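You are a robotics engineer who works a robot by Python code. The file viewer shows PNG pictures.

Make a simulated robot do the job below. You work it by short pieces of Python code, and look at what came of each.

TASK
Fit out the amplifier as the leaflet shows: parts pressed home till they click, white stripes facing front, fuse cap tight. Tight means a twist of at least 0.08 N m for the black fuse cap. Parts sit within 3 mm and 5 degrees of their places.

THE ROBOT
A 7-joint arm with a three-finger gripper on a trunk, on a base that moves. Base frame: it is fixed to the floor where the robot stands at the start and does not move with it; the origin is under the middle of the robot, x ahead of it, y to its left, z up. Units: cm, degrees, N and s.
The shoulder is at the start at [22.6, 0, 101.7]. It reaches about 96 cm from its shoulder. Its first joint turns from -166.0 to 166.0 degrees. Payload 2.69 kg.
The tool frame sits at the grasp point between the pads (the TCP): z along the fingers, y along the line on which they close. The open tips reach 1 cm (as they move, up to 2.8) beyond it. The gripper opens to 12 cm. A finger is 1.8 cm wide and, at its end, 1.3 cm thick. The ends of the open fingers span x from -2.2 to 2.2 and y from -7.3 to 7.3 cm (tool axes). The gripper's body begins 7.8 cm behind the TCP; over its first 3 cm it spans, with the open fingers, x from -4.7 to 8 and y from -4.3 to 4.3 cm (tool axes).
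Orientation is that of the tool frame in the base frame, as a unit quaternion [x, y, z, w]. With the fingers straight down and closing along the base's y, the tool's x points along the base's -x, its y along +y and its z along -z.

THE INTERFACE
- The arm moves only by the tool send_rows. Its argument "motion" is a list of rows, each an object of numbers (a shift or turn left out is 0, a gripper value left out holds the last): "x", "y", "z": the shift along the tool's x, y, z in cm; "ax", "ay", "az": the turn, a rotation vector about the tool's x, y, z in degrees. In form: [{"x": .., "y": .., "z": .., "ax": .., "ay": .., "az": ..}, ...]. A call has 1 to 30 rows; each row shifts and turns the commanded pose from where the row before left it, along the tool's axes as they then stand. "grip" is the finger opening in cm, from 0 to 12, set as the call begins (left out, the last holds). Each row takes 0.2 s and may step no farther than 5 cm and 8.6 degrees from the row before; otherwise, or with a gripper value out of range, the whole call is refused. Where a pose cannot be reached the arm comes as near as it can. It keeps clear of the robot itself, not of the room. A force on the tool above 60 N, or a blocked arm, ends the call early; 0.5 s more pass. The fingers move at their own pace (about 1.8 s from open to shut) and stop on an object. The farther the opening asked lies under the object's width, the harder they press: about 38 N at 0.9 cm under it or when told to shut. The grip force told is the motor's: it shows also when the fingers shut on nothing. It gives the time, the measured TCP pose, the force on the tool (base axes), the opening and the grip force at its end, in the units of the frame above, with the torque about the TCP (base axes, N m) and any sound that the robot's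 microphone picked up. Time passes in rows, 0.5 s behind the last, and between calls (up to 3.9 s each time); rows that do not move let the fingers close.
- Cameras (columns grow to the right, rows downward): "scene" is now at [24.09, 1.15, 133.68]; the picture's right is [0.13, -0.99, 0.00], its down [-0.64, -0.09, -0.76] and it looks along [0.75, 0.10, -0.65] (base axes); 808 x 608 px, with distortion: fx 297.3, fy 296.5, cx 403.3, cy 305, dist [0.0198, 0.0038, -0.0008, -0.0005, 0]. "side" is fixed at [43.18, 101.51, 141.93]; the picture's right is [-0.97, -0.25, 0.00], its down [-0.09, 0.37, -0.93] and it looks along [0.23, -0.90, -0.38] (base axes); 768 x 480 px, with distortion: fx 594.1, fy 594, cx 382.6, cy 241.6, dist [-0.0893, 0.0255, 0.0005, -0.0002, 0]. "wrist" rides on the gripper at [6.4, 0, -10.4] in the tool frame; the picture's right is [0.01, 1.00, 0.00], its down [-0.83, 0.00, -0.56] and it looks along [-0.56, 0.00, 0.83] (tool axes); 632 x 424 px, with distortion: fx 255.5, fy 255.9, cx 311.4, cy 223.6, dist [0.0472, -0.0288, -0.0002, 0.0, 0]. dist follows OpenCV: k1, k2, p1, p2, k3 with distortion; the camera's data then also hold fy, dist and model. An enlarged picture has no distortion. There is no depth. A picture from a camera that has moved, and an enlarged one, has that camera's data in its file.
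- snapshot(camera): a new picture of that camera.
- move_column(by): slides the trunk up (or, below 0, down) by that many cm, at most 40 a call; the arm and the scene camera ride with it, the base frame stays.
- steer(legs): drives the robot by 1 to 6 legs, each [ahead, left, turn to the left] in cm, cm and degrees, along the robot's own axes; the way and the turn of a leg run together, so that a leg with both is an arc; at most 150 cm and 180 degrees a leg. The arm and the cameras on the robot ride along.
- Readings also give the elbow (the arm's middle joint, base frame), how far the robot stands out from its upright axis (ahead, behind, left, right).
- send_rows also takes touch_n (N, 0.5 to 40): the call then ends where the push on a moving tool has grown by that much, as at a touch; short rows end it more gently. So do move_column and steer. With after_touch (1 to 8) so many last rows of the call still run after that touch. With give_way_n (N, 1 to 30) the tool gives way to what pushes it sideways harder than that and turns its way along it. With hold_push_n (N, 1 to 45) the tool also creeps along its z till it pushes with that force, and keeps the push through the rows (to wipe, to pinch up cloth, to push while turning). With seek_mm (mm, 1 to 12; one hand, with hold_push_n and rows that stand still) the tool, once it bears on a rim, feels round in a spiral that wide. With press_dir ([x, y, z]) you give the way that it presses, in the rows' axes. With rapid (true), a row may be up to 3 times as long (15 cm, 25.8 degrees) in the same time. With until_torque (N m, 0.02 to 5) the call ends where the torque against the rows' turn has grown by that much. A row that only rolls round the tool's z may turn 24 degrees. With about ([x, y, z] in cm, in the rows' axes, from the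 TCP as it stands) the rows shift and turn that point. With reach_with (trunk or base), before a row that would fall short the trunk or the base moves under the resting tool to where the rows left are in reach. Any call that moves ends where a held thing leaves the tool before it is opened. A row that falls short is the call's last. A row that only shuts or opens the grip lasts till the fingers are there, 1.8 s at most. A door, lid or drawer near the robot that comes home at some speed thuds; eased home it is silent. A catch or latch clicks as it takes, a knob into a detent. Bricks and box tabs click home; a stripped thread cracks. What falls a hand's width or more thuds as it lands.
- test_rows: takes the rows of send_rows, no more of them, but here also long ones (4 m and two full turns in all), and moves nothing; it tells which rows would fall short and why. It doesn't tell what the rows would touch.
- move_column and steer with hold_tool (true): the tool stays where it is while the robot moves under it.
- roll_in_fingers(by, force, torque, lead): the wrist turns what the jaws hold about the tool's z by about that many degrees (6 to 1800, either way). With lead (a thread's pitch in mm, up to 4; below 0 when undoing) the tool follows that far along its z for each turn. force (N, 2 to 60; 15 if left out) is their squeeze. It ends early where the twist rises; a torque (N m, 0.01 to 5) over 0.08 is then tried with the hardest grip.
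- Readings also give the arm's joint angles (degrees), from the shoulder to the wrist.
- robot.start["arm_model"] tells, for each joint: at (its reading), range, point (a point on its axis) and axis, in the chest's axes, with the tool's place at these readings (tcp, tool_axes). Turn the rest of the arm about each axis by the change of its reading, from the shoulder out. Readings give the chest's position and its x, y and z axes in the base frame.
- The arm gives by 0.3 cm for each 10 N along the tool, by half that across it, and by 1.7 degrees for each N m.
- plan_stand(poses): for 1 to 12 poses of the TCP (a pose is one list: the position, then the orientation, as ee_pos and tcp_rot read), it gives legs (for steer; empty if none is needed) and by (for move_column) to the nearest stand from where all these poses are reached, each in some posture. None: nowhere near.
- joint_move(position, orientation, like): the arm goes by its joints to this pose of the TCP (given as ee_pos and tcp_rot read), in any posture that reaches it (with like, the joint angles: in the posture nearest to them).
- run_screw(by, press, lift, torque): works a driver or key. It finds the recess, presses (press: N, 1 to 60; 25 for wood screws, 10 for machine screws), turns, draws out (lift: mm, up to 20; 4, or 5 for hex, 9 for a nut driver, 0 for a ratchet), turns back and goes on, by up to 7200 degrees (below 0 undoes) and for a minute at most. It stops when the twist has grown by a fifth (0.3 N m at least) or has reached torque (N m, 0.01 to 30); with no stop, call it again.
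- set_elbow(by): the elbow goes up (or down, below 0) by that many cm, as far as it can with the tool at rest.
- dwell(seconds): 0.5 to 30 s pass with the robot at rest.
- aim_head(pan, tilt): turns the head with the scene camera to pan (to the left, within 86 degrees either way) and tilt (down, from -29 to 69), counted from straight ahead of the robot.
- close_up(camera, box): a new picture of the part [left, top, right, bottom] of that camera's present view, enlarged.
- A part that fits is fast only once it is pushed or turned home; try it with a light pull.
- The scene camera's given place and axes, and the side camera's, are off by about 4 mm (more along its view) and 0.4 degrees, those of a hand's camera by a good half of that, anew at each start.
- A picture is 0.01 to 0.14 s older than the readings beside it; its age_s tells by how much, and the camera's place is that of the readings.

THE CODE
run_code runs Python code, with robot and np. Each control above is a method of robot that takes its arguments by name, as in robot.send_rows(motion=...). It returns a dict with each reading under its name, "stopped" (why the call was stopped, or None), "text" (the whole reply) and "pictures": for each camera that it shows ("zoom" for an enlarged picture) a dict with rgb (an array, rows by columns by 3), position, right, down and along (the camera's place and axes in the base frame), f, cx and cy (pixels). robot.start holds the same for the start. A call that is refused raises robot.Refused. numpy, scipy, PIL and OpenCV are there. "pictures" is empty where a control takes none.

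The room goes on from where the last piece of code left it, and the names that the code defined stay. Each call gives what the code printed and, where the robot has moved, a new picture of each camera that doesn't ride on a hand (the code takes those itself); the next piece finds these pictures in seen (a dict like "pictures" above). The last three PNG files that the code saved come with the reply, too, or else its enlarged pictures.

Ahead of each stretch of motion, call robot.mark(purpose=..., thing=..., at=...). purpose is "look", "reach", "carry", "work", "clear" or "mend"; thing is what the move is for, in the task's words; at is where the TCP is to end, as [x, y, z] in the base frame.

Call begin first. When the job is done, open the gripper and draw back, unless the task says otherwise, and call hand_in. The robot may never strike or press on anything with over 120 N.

Request:
begin()

```text
The code runs in /workdir/runs/start0.
time_s: 0.0
ee_pos: [42.92, 24.04, 107.71]
tcp_rot: [0.001, 1.0, 0.001, 0.0]
contact_force: [-0.1, 0.1, -0.5]
torque: [0.0, -0.01, 0.03]
grip_width: 12.02
grasp_force: 0.1
joint angles: [19.1, 113.8, -52.7, 117.8, -49.8, 107.6, -66.7]
elbow: [53.93, -7.63, 118.32]
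trunk travel left (down, up): [-59.4, 1.9]
robot x, y, heading: [0.23, 0.3, -0.1]
stands out: [61.5, 30.6, 32.3, 30.6]
chest position: [12.49, 0.0, 101.61]
chest axes: [[1.0, 0.0, 0.0], [0.0, 1.0, 0.0], [0.0, 0.0, 1.0]]
head pan, tilt: [7.7, 40.4]
at 0 s; pictures: scene, side
```

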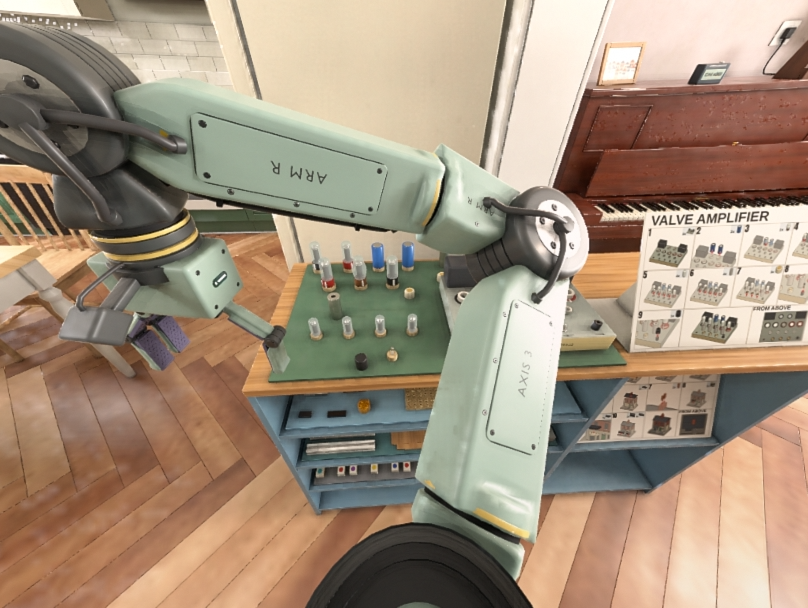

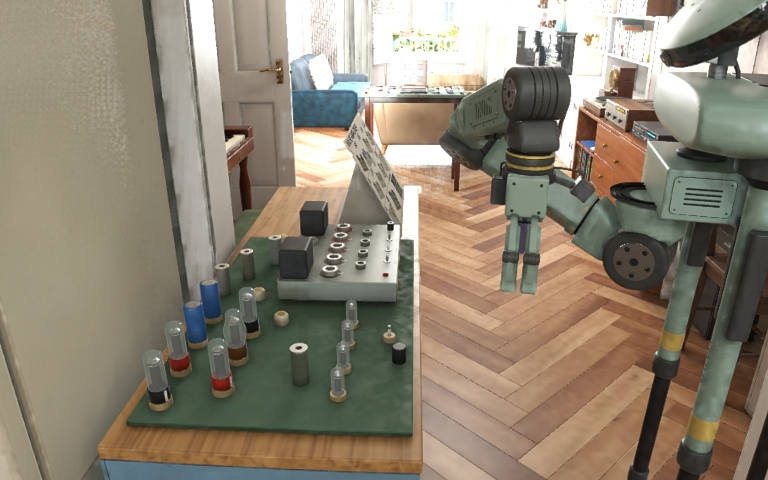

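```python
import json
print(robot.start.keys())
print(robot.start['arm_model'])
r=robot.close_up(camera='scene', box=[630,195,808,355])
print(r['text'])
r=robot.close_up(camera='scene', box=[270,225,450,385])
r=robot.close_up(camera='side', box=[130,190,430,430])
```

```text
dict_keys(['stopped', 'text', 'time_s', 'ee_pos', 'tcp_rot', 'contact_force', 'torque', 'grip_width', 'grasp_force', 'joint angles', 'elbow', 'trunk travel left (down, up)', 'robot x, y, heading', 'stands out', 'chest position', 'chest axes', 'head pan, tilt', 'pictures', 'arm_model'])
{'at': [19.09, 113.78, -52.69, 117.83, -49.8, 107.58, -66.67], 'range': [[-164.0, 164.0], [-66.0, 124.0], [-147.0, 147.0], [2.0, 147.0], [-164.0, 164.0], [-115.0, 115.0], [-172.0, 172.0]], 'point': [[10.0, 0.0, 10.0], [10.0, 0.0, 0.0], [19.34, -3.23, 4.36], [41.24, -7.84, 16.47], [39.63, 2.68, 22.13], [30.37, 24.1, 29.53], [30.38, 24.1, 22.53]], 'axis': [[0.0, 0.0, -1.0], [-0.327, -0.945, 0.0], [0.8648, -0.2992, 0.4033], [-0.5013, -0.4679, 0.7279], [-0.378, 0.8751, 0.3022], [-0.9181, -0.3964, -0.0003], [0.0002, 0.0003, -1.0]], 'slides': [False, False, False, False, False, False, False], 'tcp': [30.38, 24.11, 5.99], 'tool_axes': [[-1.0, -0.0004, -0.0002], [-0.0004, 1.0, 0.0003], [0.0002, 0.0003, -1.0]]}
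3.85 times; it has an f, cx and cy of its own
at 0 s; pictures: 002_zoom.png, 003_zoom.png, 004_zoom.png
```

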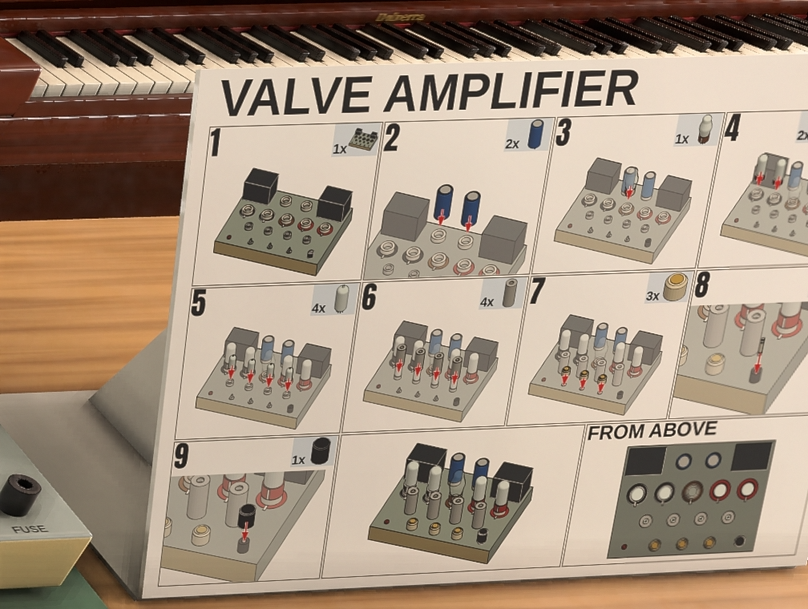

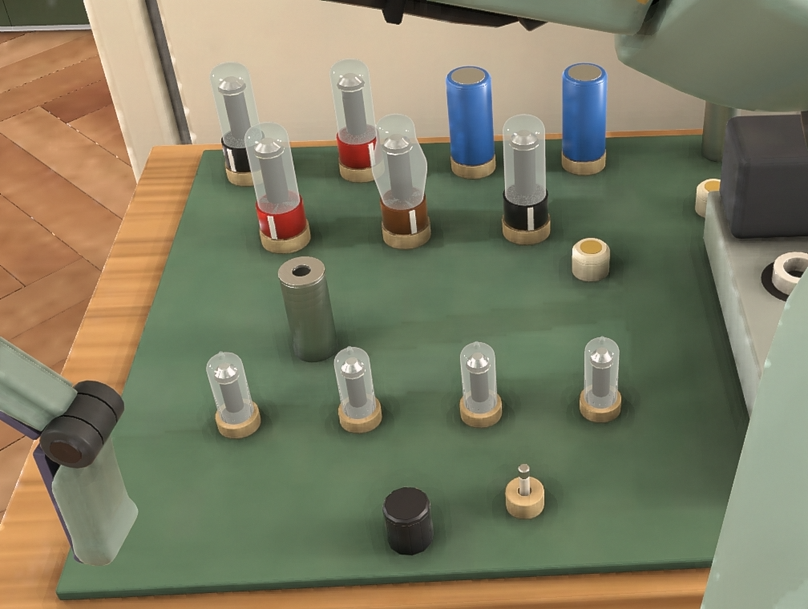

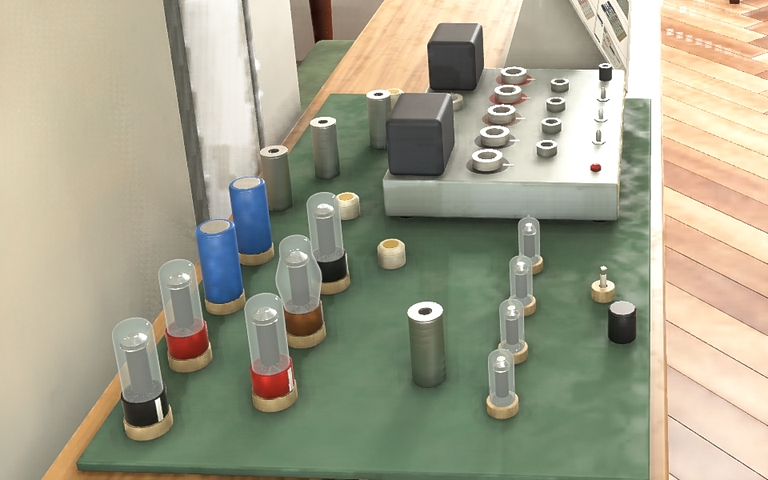

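```python
S0=dict(robot.start['pictures'])
robot.mark(purpose='look', thing='leaflet', at=robot.start['ee_pos'])
r=robot.aim_head(pan=-25, tilt=40)
print(r['text'])
```

```text
time_s: 1.4
ee_pos: [42.92, 24.04, 107.71]
tcp_rot: [0.001, 1.0, 0.001, 0.0]
contact_force: [-0.3, 0.0, -0.8]
torque: [-0.01, 0.01, -0.04]
grip_width: 12.02
grasp_force: 0.1
joint angles: [19.1, 113.8, -52.7, 117.8, -49.8, 107.6, -66.7]
elbow: [53.93, -7.63, 118.32]
trunk travel left (down, up): [-59.4, 1.9]
robot x, y, heading: [0.23, 0.3, -0.1]
stands out: [61.5, 30.6, 32.3, 30.6]
chest position: [12.49, 0.0, 101.61]
chest axes: [[1.0, 0.0, 0.0], [0.0, 1.0, 0.0], [0.0, 0.0, 1.0]]
head pan, tilt: [-24.9, 40.0]
at 1 s; pictures: scene, side
```

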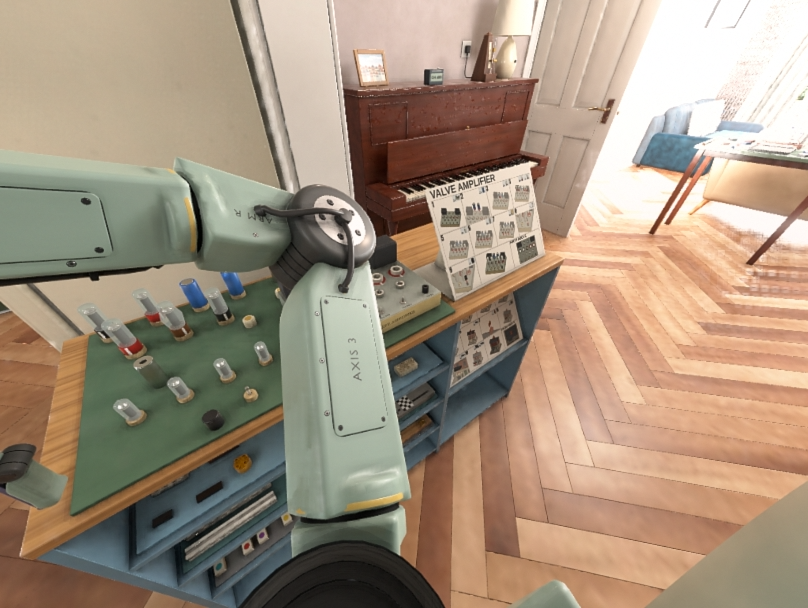

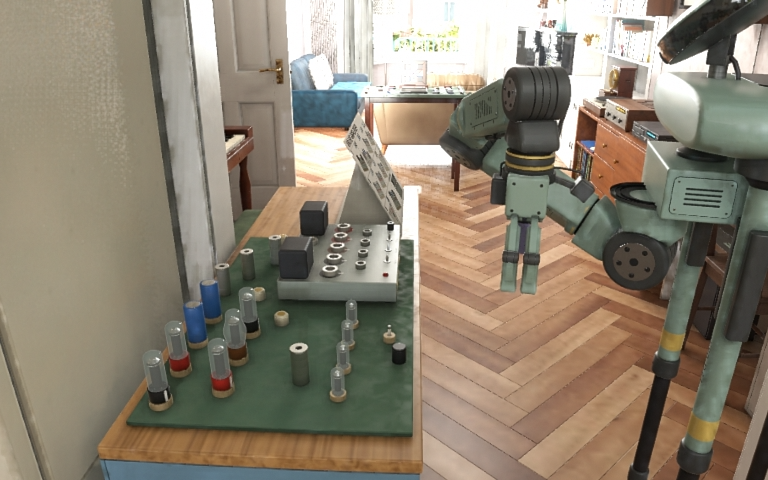

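```python
S1=dict(seen)
r=robot.close_up(camera='scene', box=[420,160,560,305])
r=robot.close_up(camera='scene', box=[475,165,545,235])
r=robot.close_up(camera='scene', box=[480,205,550,275])
```

```text
at 1 s; pictures: 007_zoom.png, 008_zoom.png, 009_zoom.png
```

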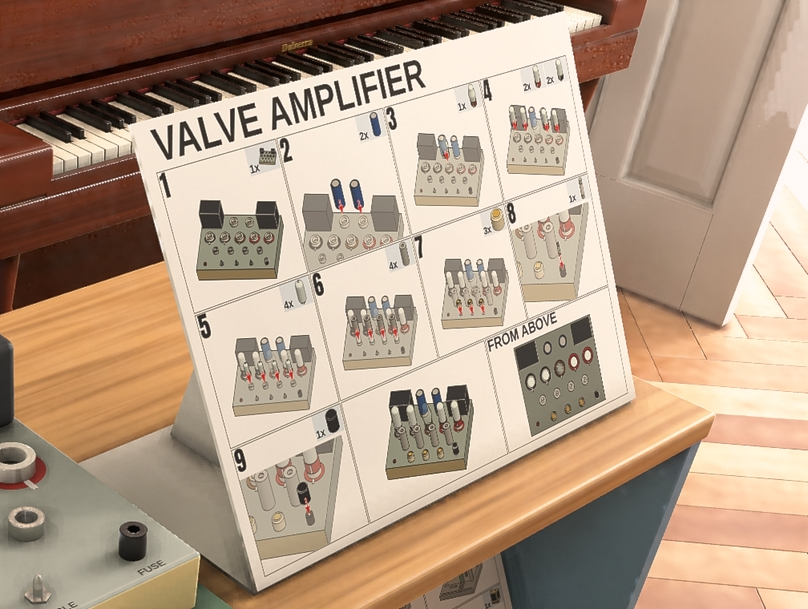

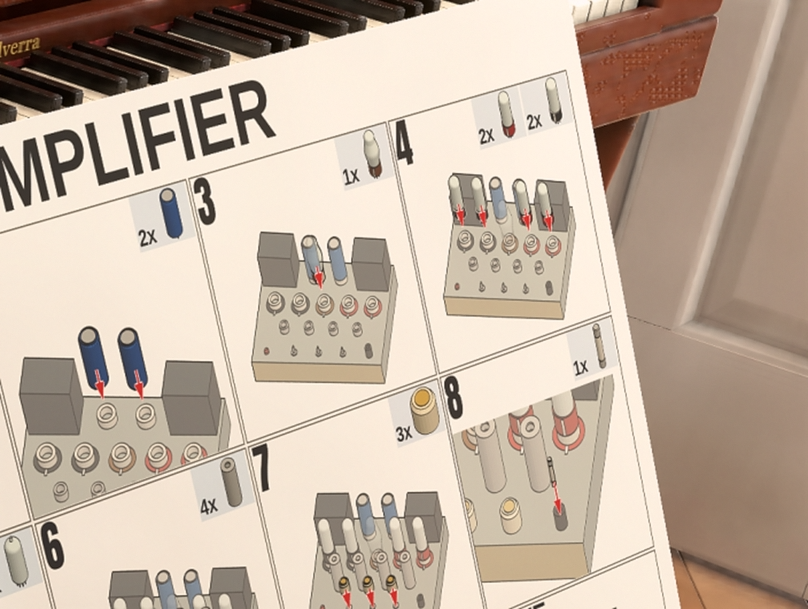

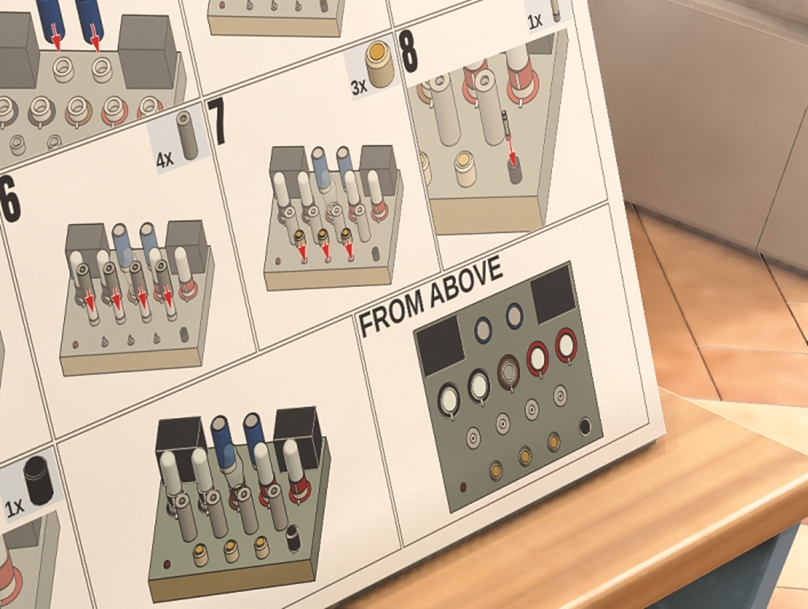

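```python
import cv2, os
from PIL import Image
from scipy.spatial.transform import Rotation as Rot
for k,v in S0['scene'].items():
    if k!='rgb': print(k,v)
for k,v in S0['side'].items():
    if k!='rgb': print(k,v)
Z={}
def zoom(name,cam,box):
    r=robot.close_up(camera=cam,box=box)
    Z[name]=r['pictures']['zoom']
    return Z[name]
z=zoom('amp_side','side',[270,195,410,305])
print({k:v for k,v in z.items() if k!='rgb'})
z=zoom('amp_back','side',[195,220,315,330])
z=zoom('amp_sc1','scene',[355,225,465,335])
print(os.listdir('.'))
```

```text
position [ 24.09   1.15 133.68]
right [ 0.1342 -0.991   0.    ]
down [-0.6423 -0.087  -0.7615]
along [ 0.7546  0.1022 -0.6482]
f 297.3
cx 403.3
cy 305.0
fy 296.5
dist [ 0.0198  0.0038 -0.0008 -0.0005  0.    ]
model radial
age_s 0.036
position [ 43.18 101.51 141.93]
right [-0.9686 -0.2486  0.    ]
down [-0.0945  0.3681 -0.925 ]
along [ 0.23   -0.8959 -0.3801]
f 594.1
cx 382.6
cy 241.6
fy 594.0
dist [-0.0893  0.0255  0.0005 -0.0002  0.    ]
model radial
age_s 0.069
{'position': array([ 43.18, 101.51, 141.93]), 'right': array([-0.9686, -0.2486,  0.    ]), 'down': array([-0.0945,  0.3681, -0.925 ]), 'along': array([ 0.23  , -0.8959, -0.3801]), 'f': 2583.1, 'cx': 569.9, 'cy': 203.3, 'age_s': 0.112}
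['now.json', '.link', '.new', '.mark', '.shown', 'printed.txt', 'pics']
at 1 s; pictures: 010_zoom.png, 011_zoom.png, 012_zoom.png
```

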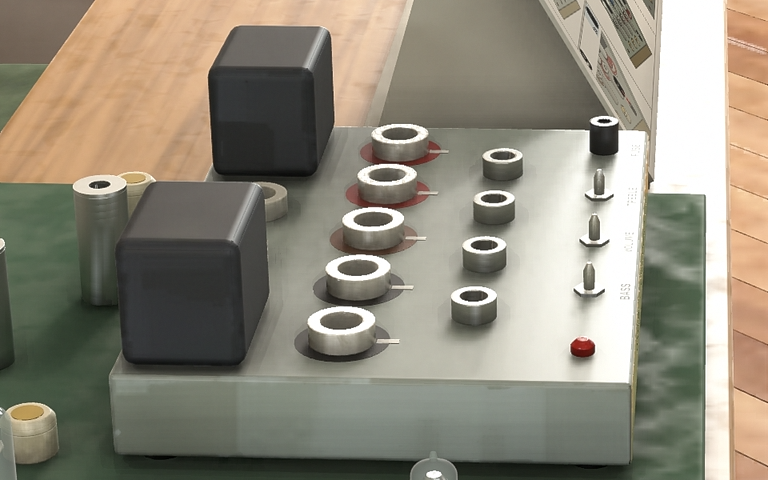

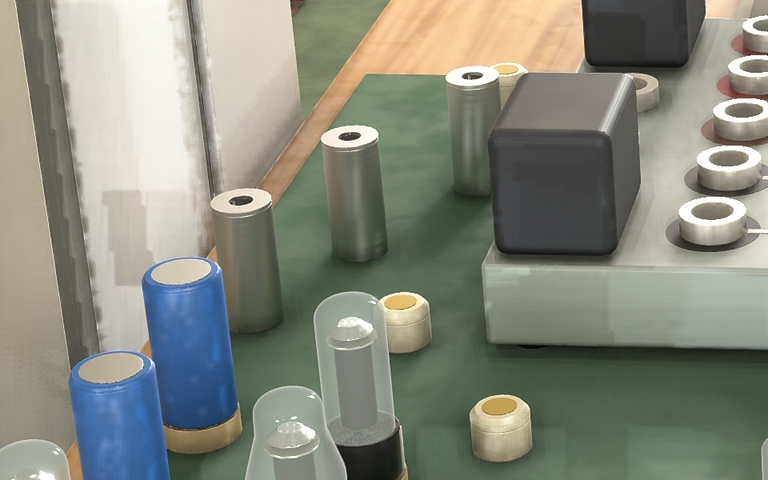

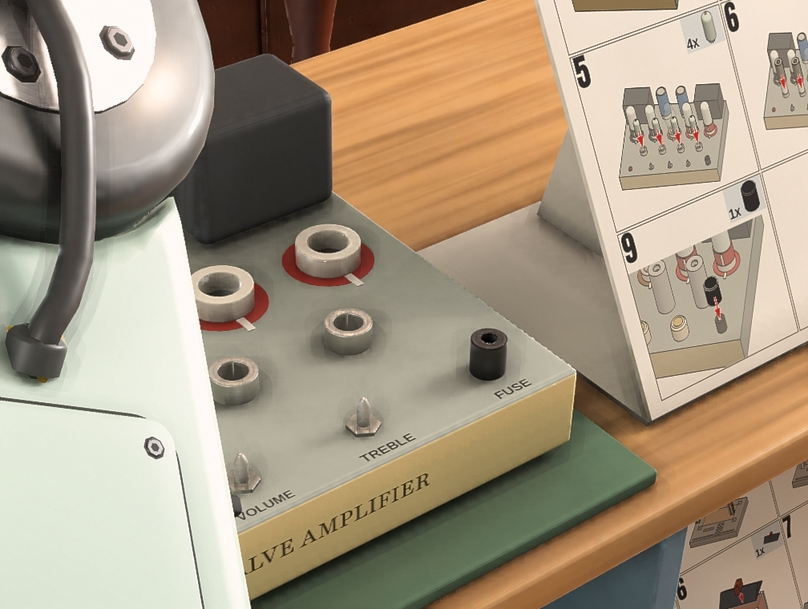

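```python
print(os.listdir('pics'))
im=Image.open('pics/003_zoom.png'); print(im.info, im.size)
im=Image.open('pics/004_zoom.png'); print(im.info, im.size)
print({k:v for k,v in S1['scene'].items() if k!='rgb'})
```

```text
['011_zoom.png', '001_scene.png', '007_zoom.json', '012_zoom.json', '004_zoom.png', '008_zoom.png', '000_scene.png', '003_zoom.json', '006_scene.png', '002_zoom.json', '000_wrist.json', '000_scene.json', '012_zoom.png', '011_zoom.json', '007_zoom.png', '006_side.json', '001_side.png', '001_side.json', '010_zoom.json', '008_zoom.json', '009_zoom.png', '000_wrist.png', '006_side.png', '006_scene.json', '004_zoom.json', '000_side.json', '010_zoom.png', '003_zoom.png', '009_zoom.json', '002_zoom.png', '001_scene.json', '000_side.png']
{} (808, 609)
{} (768, 480)
{'position': array([ 23.4 ,  -3.63, 133.74]), 'right': array([-0.4213, -0.9069,  0.    ]), 'down': array([-0.5825,  0.2706, -0.7665]), 'along': array([ 0.6951, -0.3229, -0.6423]), 'f': 297.3, 'cx': 403.3, 'cy': 305.0, 'fy': 296.5, 'dist': array([ 0.0198,  0.0038, -0.0008, -0.0005,  0.    ]), 'model': 'radial', 'age_s': 0.045}
at 1 s; pictures: none, as the robot has not moved
```

```python
print(open('pics/003_zoom.json').read())
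def loadpic(n):
    d=json.load(open(f'pics/{n}.json'))
    d['rgb']=np.array(Image.open(f'pics/{n}.png').convert('RGB'))
    for k in ('position','right','down','along'): d[k]=np.array(d[k],float)
    return d
def camR(p):
    M=np.array([p['right'],p['down'],p['along']],float).T
    U,_,Vt=np.linalg.svd(M); return U@Vt
def Kd(p):
    K=np.array([[p['f'],0,p['cx']],[0,p.get('fy',p['f']),p['cy']],[0,0,1.]])
    return K,np.array(p.get('dist',np.zeros(5)),float)
def ray(p,uv):
    K,d=Kd(p)
    n=cv2.undistortPointsIter(np.array([[uv]],float),K,d,None,None,(cv2.TERM_CRITERIA_COUNT|cv2.TERM_CRITERIA_EPS,50,1e-9))[0,0]
    v=camR(p)@np.array([n[0],n[1],1.]); return np.array(p['position'],float),v/np.linalg.norm(v)
def proj(p,X):
    K,d=Kd(p); X=np.atleast_2d(np.array(X,float))
    Xc=(X-p['position'])@camR(p)
    uv,_=cv2.projectPoints(Xc,np.zeros(3),np.zeros(3),K,d); return uv[:,0,:]
def onz(p,uv,z):
    o,v=ray(p,uv); return o+v*(z-o[2])/v[2]
def tri(*obs):
    A=np.zeros((3,3));b=np.zeros(3);rs=[]
    for p,uv in obs:
        o,v=ray(p,uv);M=np.eye(3)-np.outer(v,v);A+=M;b+=M@o;rs.append((o,M))
    X=np.linalg.solve(A,b)
    return X,[float(np.linalg.norm(M@(X-o))) for o,M in rs]
np.set_printoptions(precision=2,suppress=True)
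P3=loadpic('003_zoom');P4=loadpic('004_zoom')
pairs={'capL':((469,75),(216,227)),'capR':((585,72),(248,184)),'shield1':((302,270),(425,311)),'knob1':((590,246),(391,245)),'fusecap':((407,502),(622,309)),
'fusetop':((524,467),(603,267)),'sm1':((225,353),(500,350)),'sm4':((602,338),(529,217)),'matcorner':((58,594),(650,476)),'matcorner2':((203,151),(78,464))}
for k,(a,b) in pairs.items():
    print(k,tri((P3,a),(P4,b)))
A=Z['amp_side'];B=Z['amp_sc1']
for k,(a,b) in {'s5':((400,133),(328,238)),'s4':((387,173),(222,280)),'m4':((502,155),(348,321)),'m3':((493,198),(234,368)),'fuse':((604,121),(489,337)),'shaft3':((599,168),(363,398)),'corner':((648,131),(575,372))}.items():
    print(k,tri((A,a),(B,b)))
```

```text
{"position": [24.09, 1.15, 133.68], "right": [0.1342, -0.991, 0.0], "down": [-0.6423, -0.087, -0.7615], "along": [0.7546, 0.1022, -0.6482], "f": 1130.6, "cx": 567.3, "cy": 304.3, "age_s": 0.036}
capL (array([99.68, 18.97, 90.98]), [0.035261459991924766, 0.03526145999196547])
capR (array([101.4 ,  10.24,  90.95]), [0.041629581315922634, 0.04162958131592147])
shield1 (array([76.86, 25.08, 89.36]), [0.07545709254324034, 0.07545709254326591])
knob1 (array([87.56,  8.1 , 84.86]), [0.06147201057029579, 0.061472010570274134])
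fusecap (array([62.39, 15.11, 85.74]), [0.0454579280576771, 0.045457928057671994])
fusetop (array([65.53,  9.15, 86.1 ]), [0.13936189974322774, 0.13936189974324822])
sm1 (array([69.58, 27.58, 88.51]), [0.02175149173338248, 0.021751491733370414])
sm4 (array([73.84,  5.79, 88.62]), [0.05806532184725205, 0.05806532184728254])
matcorner (array([56.07, 32.8 , 82.98]), [0.128724339185546, 0.12872433918557316])
matcorner2 (array([98.96, 41.78, 82.58]), [0.004767083938564106, 0.00476708393857129])
s5 (array([ 87.32, -31.17,  88.91]), [0.098307671031501, 0.09830767103151308])
s4 (array([ 86.1 , -25.04,  88.9 ]), [0.09972613008122748, 0.09972613008121337])
m4 (array([ 80.61, -29.22,  88.87]), [0.1666059501284654, 0.16660595012844315])
m3 (array([ 79.4 , -23.04,  88.87]), [0.11135024374479321, 0.11135024374481098])
fuse (array([ 75.87, -34.1 ,  89.59]), [0.16827114555477538, 0.1682711455547476])
shaft3 (array([ 74.43, -27.13,  89.46]), [0.20037949352229867, 0.20037949352228582])
corner (array([ 74.03, -37.69,  87.78]), [0.22572151491102802, 0.2257215149110216])
at 1 s; pictures: none, as the robot has not moved
```

```python
r=robot.snapshot(camera='wrist'); W0=r['pictures']['wrist']
print({k:v for k,v in W0.items() if k!='rgb'})
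Image.fromarray(W0['rgb']).resize((1264,848),Image.LANCZOS).save('w0.png')
z=zoom('grip','side',[470,190,580,300]); Image.fromarray(z['rgb']).save('g.png')
z=zoom('fuse','side',[320,290,430,410]); Image.fromarray(z['rgb']).save('f.png')
```

```text
{'position': array([ 36.62,  24.15, 118.1 ]), 'right': array([-0.,  1.,  0.]), 'down': array([0.83, 0.  , 0.56]), 'along': array([ 0.56,  0.  , -0.83]), 'f': 255.5, 'cx': 311.4, 'cy': 223.6, 'fy': 255.9, 'dist': array([ 0.05, -0.03, -0.  ,  0.  ,  0.  ]), 'model': 'radial', 'age_s': 0.045}
at 1 s; pictures: w0.png, g.png, f.png
```

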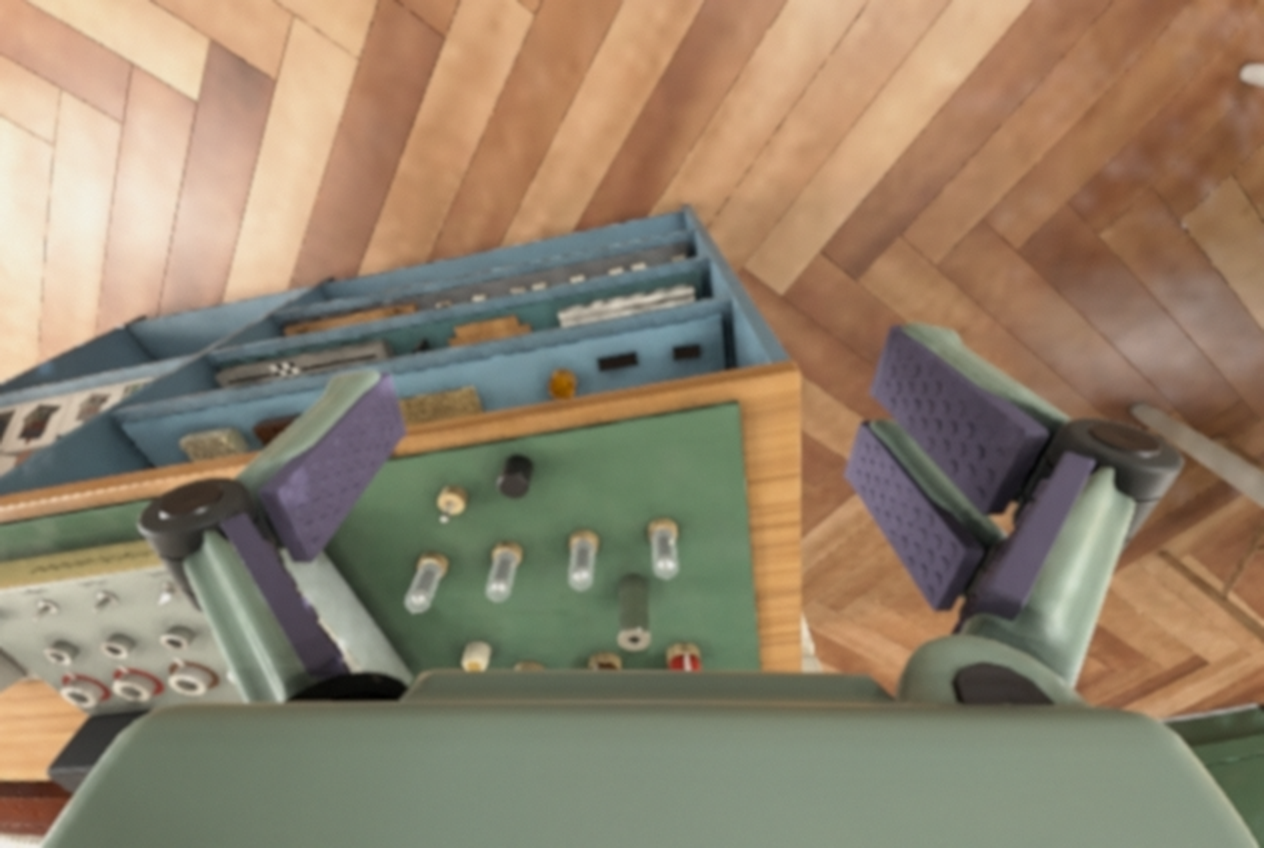

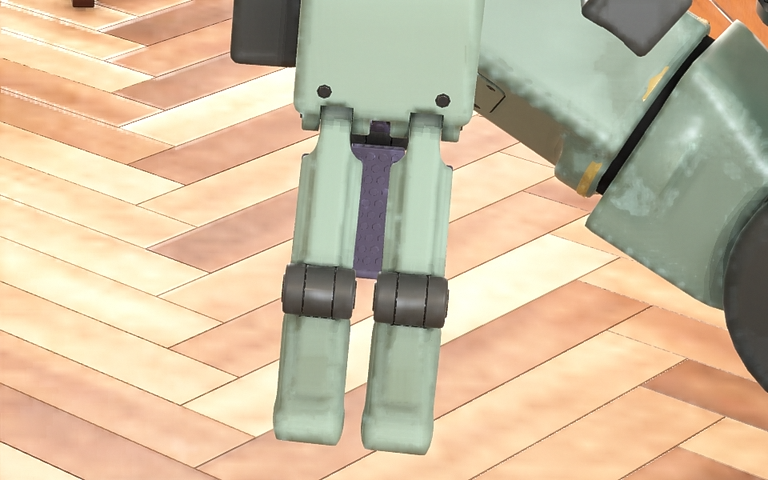

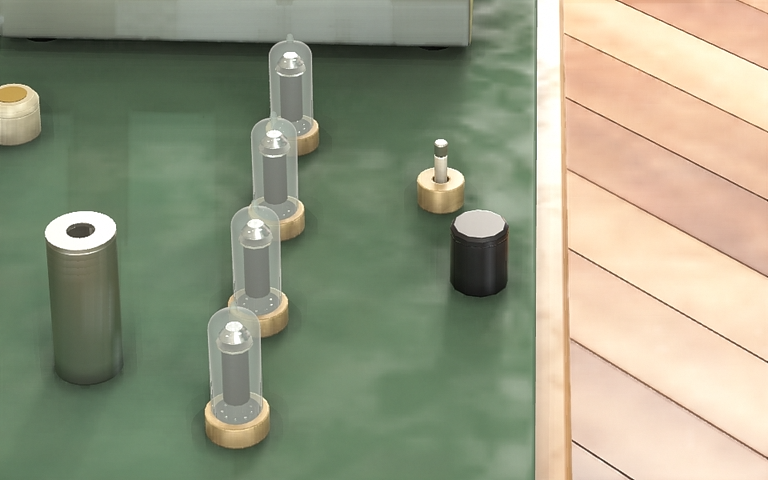

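```python
TH=np.radians(11.3)
V=np.array([np.cos(TH),np.sin(TH),0]);U=np.array([np.sin(TH),-np.cos(TH),0]);ZU=np.array([0,0,1.])
def uv(X): X=np.array(X);return np.array([X@U,X@V,X[2]])
A=Z['amp_side'];C=Z['amp_back']
for k,p in {'s1':(341,318),'s2':(358,265),'s3':(373,217),'s4':(387,173),'s5':(400,133),'m1':(474,294),'m2':(484,244),'m3':(493,198),'m4':(502,155),'c2':(263,191)}.items():
    X=onz(A,p,88.9);print(k,X,uv(X))
for k,p in {'k1':(588,262),'k2':(594,214),'k3':(599,168)}.items():
    X=onz(A,p,89.46);print(k,X,uv(X))
for k,p in {'cFL':(637,383),'cBL':(110,373),'cFR':(648,131)}.items():
    X=onz(A,p,87.78);print(k,X,uv(X))
for k,p in {'sh2':(241,200),'sh3':(350,136),'sh4':(472,76)}.items():
    X=onz(C,p,89.36);print(k,X,uv(X))
for k,p in {'kn2':(400,302),'kn3':(506,69),'kn1':(499,405)}.items():
    X=onz(C,p,84.86);print(k,X,uv(X))
for k,(a,b) in {'black1':((230,66),(133,321)),'red1':((266,126),(264,296)),'red2':((349,62),(176,261)),'brown':((396,117),(296,237)),'black2':((524,117),(323,194)),'sm2':((352,347),(511,299)),'sm3':((478,342),(521,255))}.items():
    X,e=tri((P3,a),(P4,b));print(k,X,e,uv(X))
P7=loadpic('007_zoom');sd=S1['side']
for k,(a,b) in {'leafTL':((131,124),(344,143)),'leafBL':((256,590),(402,229)),'leafTR':((563,13),(360,113))}.items():
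    X,e=tri((P7,a),(sd,b));print(k,X,e,uv(X))
for k,p in {'tabFL':(420,472),'tabFR':(419,186)}.items():
    X=onz(sd,p,82.4);print(k,X,uv(X))
def Rtool(yaw):  # fingers down, yaw in degrees
    return Rot.from_euler('z',yaw,degrees=True)*Rot.from_quat([0,1,0,0])
q=list(Rtool(11.3).as_quat())
poses=[[x,y,z]+q for x,y,z in [(62.4,15.1,86),(62.4,15.1,100),(97,38,91),(97,38,104),(104,-5,90),(101,-25,86),(101,-25,104),(87,-31,108),(76,-34,92),(69,27,104)]]
print(robot.plan_stand(poses=poses))
```

```text
s1 [82.42 -6.47 88.9 ] [22.5  79.55 88.9 ]
s2 [ 83.69 -12.78  88.9 ] [28.93 79.56 88.9 ]
s3 [ 84.96 -19.02  88.9 ] [35.3  79.59 88.9 ]
s4 [ 86.22 -25.26  88.9 ] [41.67 79.6  88.9 ]
s5 [ 87.45 -31.42  88.9 ] [47.94 79.6  88.9 ]
m1 [ 76.94 -10.81  88.9 ] [25.67 73.33 88.9 ]
m2 [ 78.21 -16.99  88.9 ] [31.99 73.37 88.9 ]
m3 [ 79.5  -23.19  88.9 ] [38.32 73.41 88.9 ]
m4 [ 80.78 -29.51  88.9 ] [44.76 73.43 88.9 ]
c2 [ 91.95 -21.04  88.9 ] [38.65 86.05 88.9 ]
k1 [ 72.1  -14.83  89.46] [28.67 67.79 89.46]
k2 [ 73.32 -21.05  89.46] [35.01 67.78 89.46]
k3 [ 74.65 -27.55  89.46] [41.64 67.8  89.46]
cFL [67.33 -5.32 87.78] [18.41 64.99 87.78]
cBL [91.85 -0.13 87.78] [18.13 90.04 87.78]
cFR [ 74.27 -38.19  87.78] [52.   65.34 87.78]
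sh2 [104.75  -0.7   89.36] [ 21.21 102.58  89.36]
sh3 [103.18  -9.3   89.36] [29.34 99.36 89.36]
sh4 [100.48 -18.6   89.36] [37.93 94.89 89.36]
kn2 [96.61 -0.58 84.86] [19.5  94.63 84.86]
kn3 [103.88 -30.43  84.86] [50.19 95.9  84.86]
kn1 [87.8   7.73 84.86] [ 9.63 87.62 84.86]
black1 [96.14 36.4  92.41] [0.05858599171477204, 0.05858599171477311] [-16.86 101.41  92.41]
red1 [88.1  30.79 92.52] [0.0457348983622807, 0.04573489836225875] [-12.93  92.42  92.52]
red2 [97.93 27.71 92.49] [0.12506986779678383, 0.12506986779676968] [ -7.99 101.46  92.49]
brown [89.85 22.   92.9 ] [0.047002598309814604, 0.047002598309826185] [-3.97 92.42 92.9 ]
black2 [91.62 13.33 92.57] [0.06777890199465429, 0.06777890199468574] [ 4.88 92.46 92.57]
sm2 [71.01 20.3  88.61] [0.004828631902530744, 0.004828631902553808] [-5.99 73.61 88.61]
sm3 [72.4  13.02 88.66] [0.010709438270049398, 0.010709438270042908] [ 1.42 73.55 88.66]
leafTL [ 89.77 -40.4  107.9 ] [0.06463843278338435, 0.06463843278341246] [ 57.21  80.11 107.9 ]
leafBL [ 74.17 -42.16  84.35] [0.9607626360063131, 0.960762636006327] [55.87 64.47 84.35]
leafTR [ 97.36 -80.69 108.08] [0.12514530960427867, 0.1251453096042825] [ 98.2   79.66 108.08]
tabFL [53.67 40.09 82.4 ] [-28.8   60.49  82.4 ]
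tabFR [ 79.59 -90.38  82.4 ] [104.23  60.33  82.4 ]
{'stopped': None, 'text': 'legs: None\nby: None', 'legs': None, 'by': None, 'pictures': {}}
at 1 s; pictures: scene, side
```

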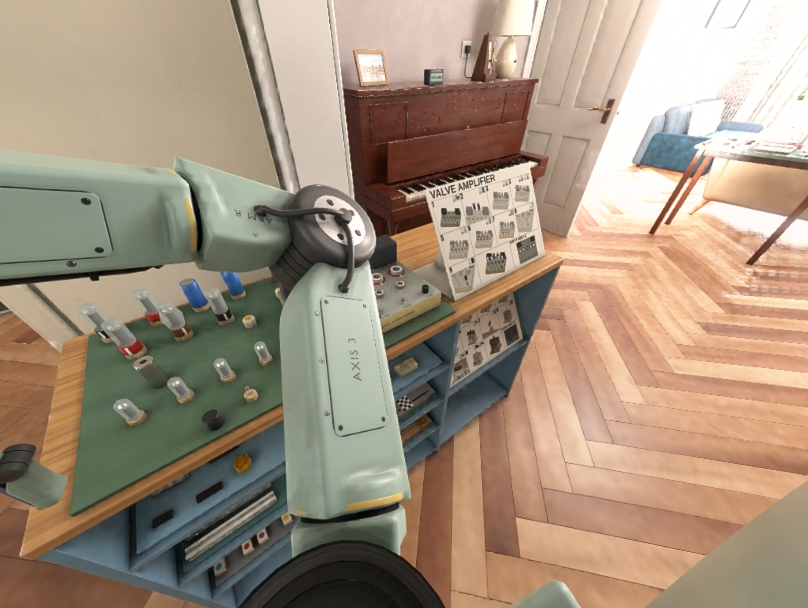

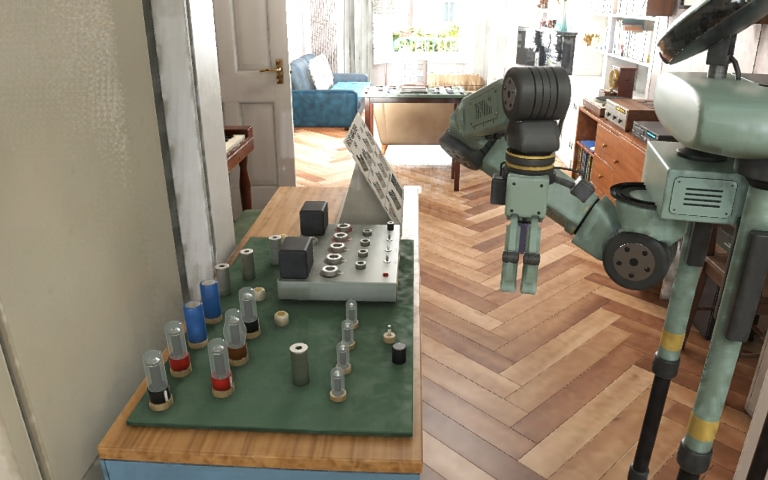

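```python
AM=robot.start['arm_model']
from scipy.optimize import least_squares
_pt=np.array(AM['point'],float);_ax=np.array(AM['axis'],float);_ax/=np.linalg.norm(_ax,axis=1)[:,None];_at=np.array(AM['at']);_rg=np.array(AM['range'])
def fk(qd):
    R=np.eye(3);t=np.zeros(3);pts=[]
    for i in range(7):
        pts.append(R@_pt[i]+t)
        Ri=Rot.from_rotvec(_ax[i]*np.radians(qd[i]-_at[i])).as_matrix()
        t=t+R@(_pt[i]-Ri@_pt[i]);R=R@Ri
    return R@np.array(AM['tcp'])+t,R@np.array(AM['tool_axes']).T,pts
def ik(p,Rm,q0):
    def f(q):
        a,b,_=fk(q);return np.r_[a-p,20*Rot.from_matrix(b@Rm.T).as_rotvec(),0.001*(q-q0)]
    s=least_squares(f,np.clip(q0,_rg[:,0]+.1,_rg[:,1]-.1),bounds=(_rg[:,0],_rg[:,1]))
    return s.x,np.linalg.norm(s.fun[:6])
for z in (86,95,104):
    out=[]
    for d in (15,20,25,30,40,50,60,65,68,70,72):
        qq,e=ik(np.array([10+d,0,z-101.6]),Rtool(0).as_matrix(),_at)
        out.append((d,round(e,1)))
    print(z,out)
for name,ps in {'caps':[(99.7,19,91),(101.4,10.2,91),(99.7,19,102),(92,-21,106),(91,-15,96)],'valves':[(96,36.4,92),(96,36.4,103),(87.4,-31.4,106),(87.4,-31.4,96)],'sh':[(104.7,-0.7,89),(103.9,-30.4,86),(103.9,-30.4,102),(76.9,25,100),(72,-15,92)],'fuse':[(62.4,15.1,86),(62.4,15.1,100),(76,-34,92),(69.6,27.6,100)]}.items():
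    print(name,robot.plan_stand(poses=[list(p)+q for p in ps])['text'])
```

```text
86 [(15, np.float64(7.2)), (20, np.float64(3.9)), (25, np.float64(0.7)), (30, np.float64(0.0)), (40, np.float64(0.0)), (50, np.float64(0.0)), (60, np.float64(0.0)), (65, np.float64(0.0)), (68, np.float64(0.0)), (70, np.float64(0.0)), (72, np.float64(0.1))]
95 [(15, np.float64(3.6)), (20, np.float64(0.7)), (25, np.float64(0.0)), (30, np.float64(0.0)), (40, np.float64(0.0)), (50, np.float64(0.0)), (60, np.float64(0.0)), (65, np.float64(0.0)), (68, np.float64(0.0)), (70, np.float64(0.0)), (72, np.float64(1.1))]
104 [(15, np.float64(0.0)), (20, np.float64(0.0)), (25, np.float64(0.0)), (30, np.float64(0.0)), (40, np.float64(0.0)), (50, np.float64(0.0)), (60, np.float64(0.0)), (65, np.float64(0.0)), (68, np.float64(0.3)), (70, np.float64(1.6)), (72, np.float64(2.8))]
caps legs: [[30.0, -7.5, 0.0]]
by: 0.0
valves legs: [[30.0, -7.5, 0.0], [0.0, 0.0, 15.0]]
by: 0.0
sh legs: [[30.0, -15.0, 0.0]]
by: -10.0
fuse legs: [[7.5, -7.5, 0.0]]
by: 0.0
at 1 s; pictures: scene, side
```

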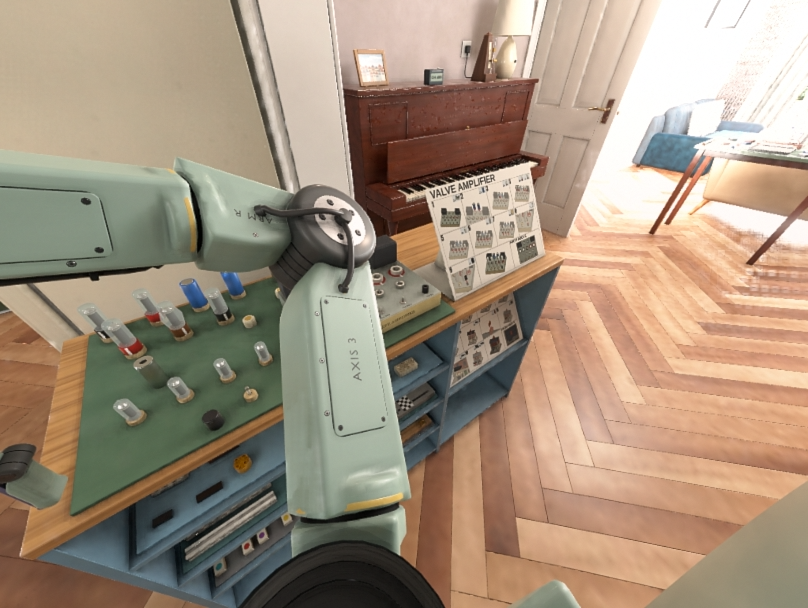

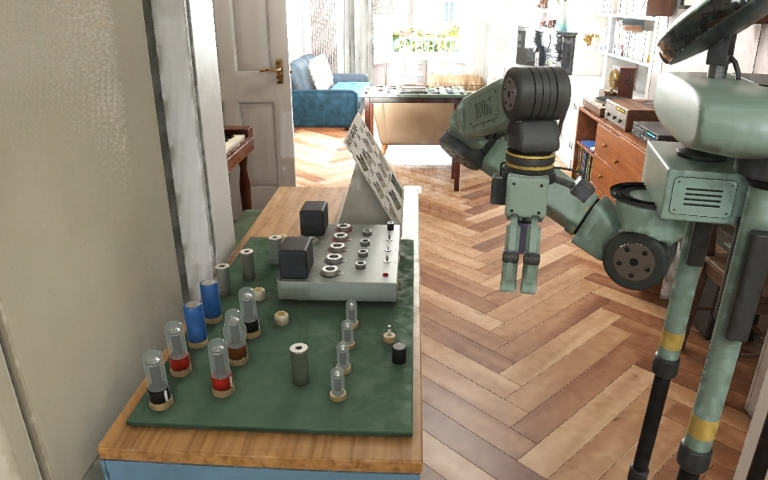

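```python
LOG=[]
ST={}
def upd(r,show=True):
    ST.update({k:v for k,v in r.items() if k not in('pictures',)})
    LOG.append({k:v for k,v in r.items() if k!='pictures'})
    if show: brief(r)
    return r
def pose():
    return np.array(ST['ee_pos'],float),Rot.from_quat(ST['tcp_rot'])
def yaw_of(R):
    m=R.as_matrix();return np.degrees(np.arctan2(-m[1,0],-m[0,0]))
def brief(r):
    known={'stopped','text','time_s','ee_pos','tcp_rot','contact_force','torque','grip_width','grasp_force','joint angles','elbow','trunk travel left (down, up)','robot x, y, heading','stands out','chest position','chest axes','head pan, tilt','pictures'}
    p=np.array(r['ee_pos']);R=Rot.from_quat(r['tcp_rot']);m=R.as_matrix()
    print(f"t={r['time_s']} p={p} uv={uv(p)[:2]} yaw={yaw_of(R):.1f} zax={np.round(np.degrees(m[:2,2]),2)} F={r['contact_force']} T={r['torque']} w={r['grip_width']} gf={r['grasp_force']} elb={r['elbow']} stop={r['stopped']}",{k:v for k,v in r.items() if k not in known})
    ex=[l for l in r['text'].split('\n') if l.split(':')[0] not in known]
    if ex: print('   >>',ex)
def W(u,v,z): return u*U+v*V+z*ZU
tgt=W(13,24.5,0)[:2]-np.array([0.23,0.3]);h=np.radians(-0.1+5.7)
leg=[tgt[0]*np.cos(h)+tgt[1]*np.sin(h),-tgt[0]*np.sin(h)+tgt[1]*np.cos(h),11.4]
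print(leg)
robot.mark(purpose='reach',thing='blue capacitor',at=list(W(-10.7,67.2,107.7)))
r=upd(robot.steer(legs=[[float(x) for x in leg]]));print(r['text'])
r=upd(robot.aim_head(pan=-8,tilt=48))
```

```text
[np.float64(25.41184103879379), np.float64(-10.778512693826729), 11.4]
t=3.6 p=[ 63.48  24.7  107.68] uv=[-11.78  67.09] yaw=11.9 zax=[0. 0.] F=[-0.2, 0.4, 0.3] T=[-0.04, -0.01, 0.02] w=12.02 gf=0.0 elb=[80.76, -4.47, 118.28] stop=None {}
time_s: 3.6
ee_pos: [63.48, 24.7, 107.68]
tcp_rot: [-0.104, 0.995, 0.0, 0.0]
contact_force: [-0.2, 0.4, 0.3]
torque: [-0.04, -0.01, 0.02]
grip_width: 12.02
grasp_force: 0.0
joint angles: [19.1, 113.8, -52.7, 117.8, -49.8, 107.6, -66.7]
elbow: [80.76, -4.47, 118.28]
trunk travel left (down, up): [-59.4, 1.9]
robot x, y, heading: [26.36, -7.9, 11.8]
stands out: [61.5, 30.6, 32.3, 30.6]
chest position: [38.76, -5.2, 101.75]
chest axes: [[0.9786, 0.2057, -0.0003], [-0.2057, 0.9786, 0.0001], [0.0003, 0.0, 1.0]]
head pan, tilt: [-24.9, 40.0]
t=4.8 p=[ 63.51  24.7  107.69] uv=[-11.78  67.12] yaw=11.9 zax=[0. 0.] F=[0.3, 0.4, 0.1] T=[0.04, 0.01, -0.01] w=12.02 gf=0.0 elb=[80.61, -4.2, 118.2] stop=None {}
at 5 s; pictures: scene, side
```

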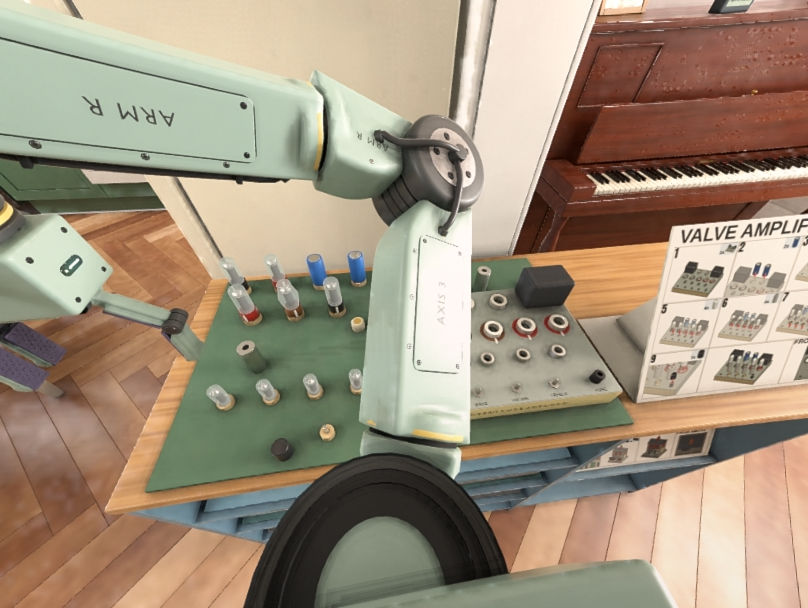

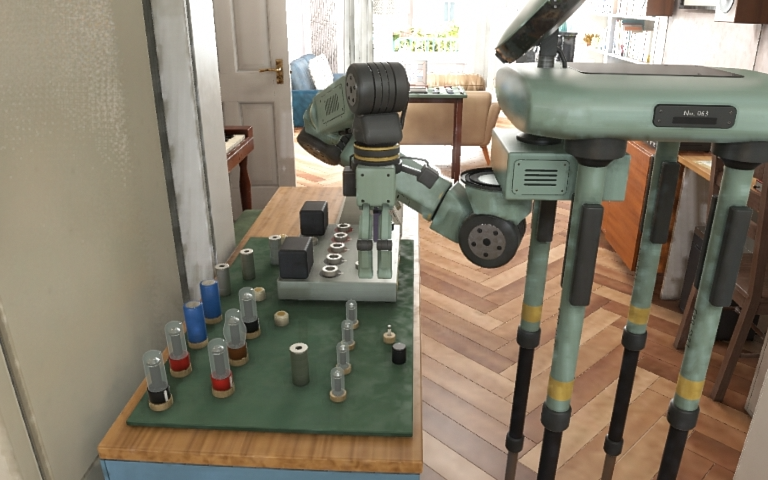

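```python
S2=dict(seen)
def vline(*obs):
    A=np.zeros((2,2));b=np.zeros(2)
    for p,px in obs:
        o,v=ray(p,px);v=v[:2]/np.linalg.norm(v[:2]);M=np.eye(2)-np.outer(v,v);A+=M;b+=M@o[:2]
    return np.r_[np.linalg.solve(A,b),0]
X=vline((S2['scene'],(460,60)),(S2['side'],(157,100)));print(X,uv(X))
X=vline((S0['scene'],(503,80)),(S2['side'],(157,100)));print(X,uv(X))
X=vline((S2['scene'],(575,60)),(S2['side'],(219,100)));print(X,uv(X))
z=zoom('p2','scene',[210,225,380,345])
z=zoom('a2','scene',[460,255,630,425])
W1=robot.snapshot(camera='wrist')['pictures']['wrist']
z=zoom('w1','wrist',[150,200,400,360])
```

```text
[121.67  -9.75   0.  ] [ 33.4 117.4   0. ]
[122.7  -11.22   0.  ] [ 35.04 118.13   0.  ]
[117.68 -28.98   0.  ] [ 51.48 109.72   0.  ]
at 5 s; pictures: 026_zoom.png, 027_zoom.png, 029_zoom.png
```

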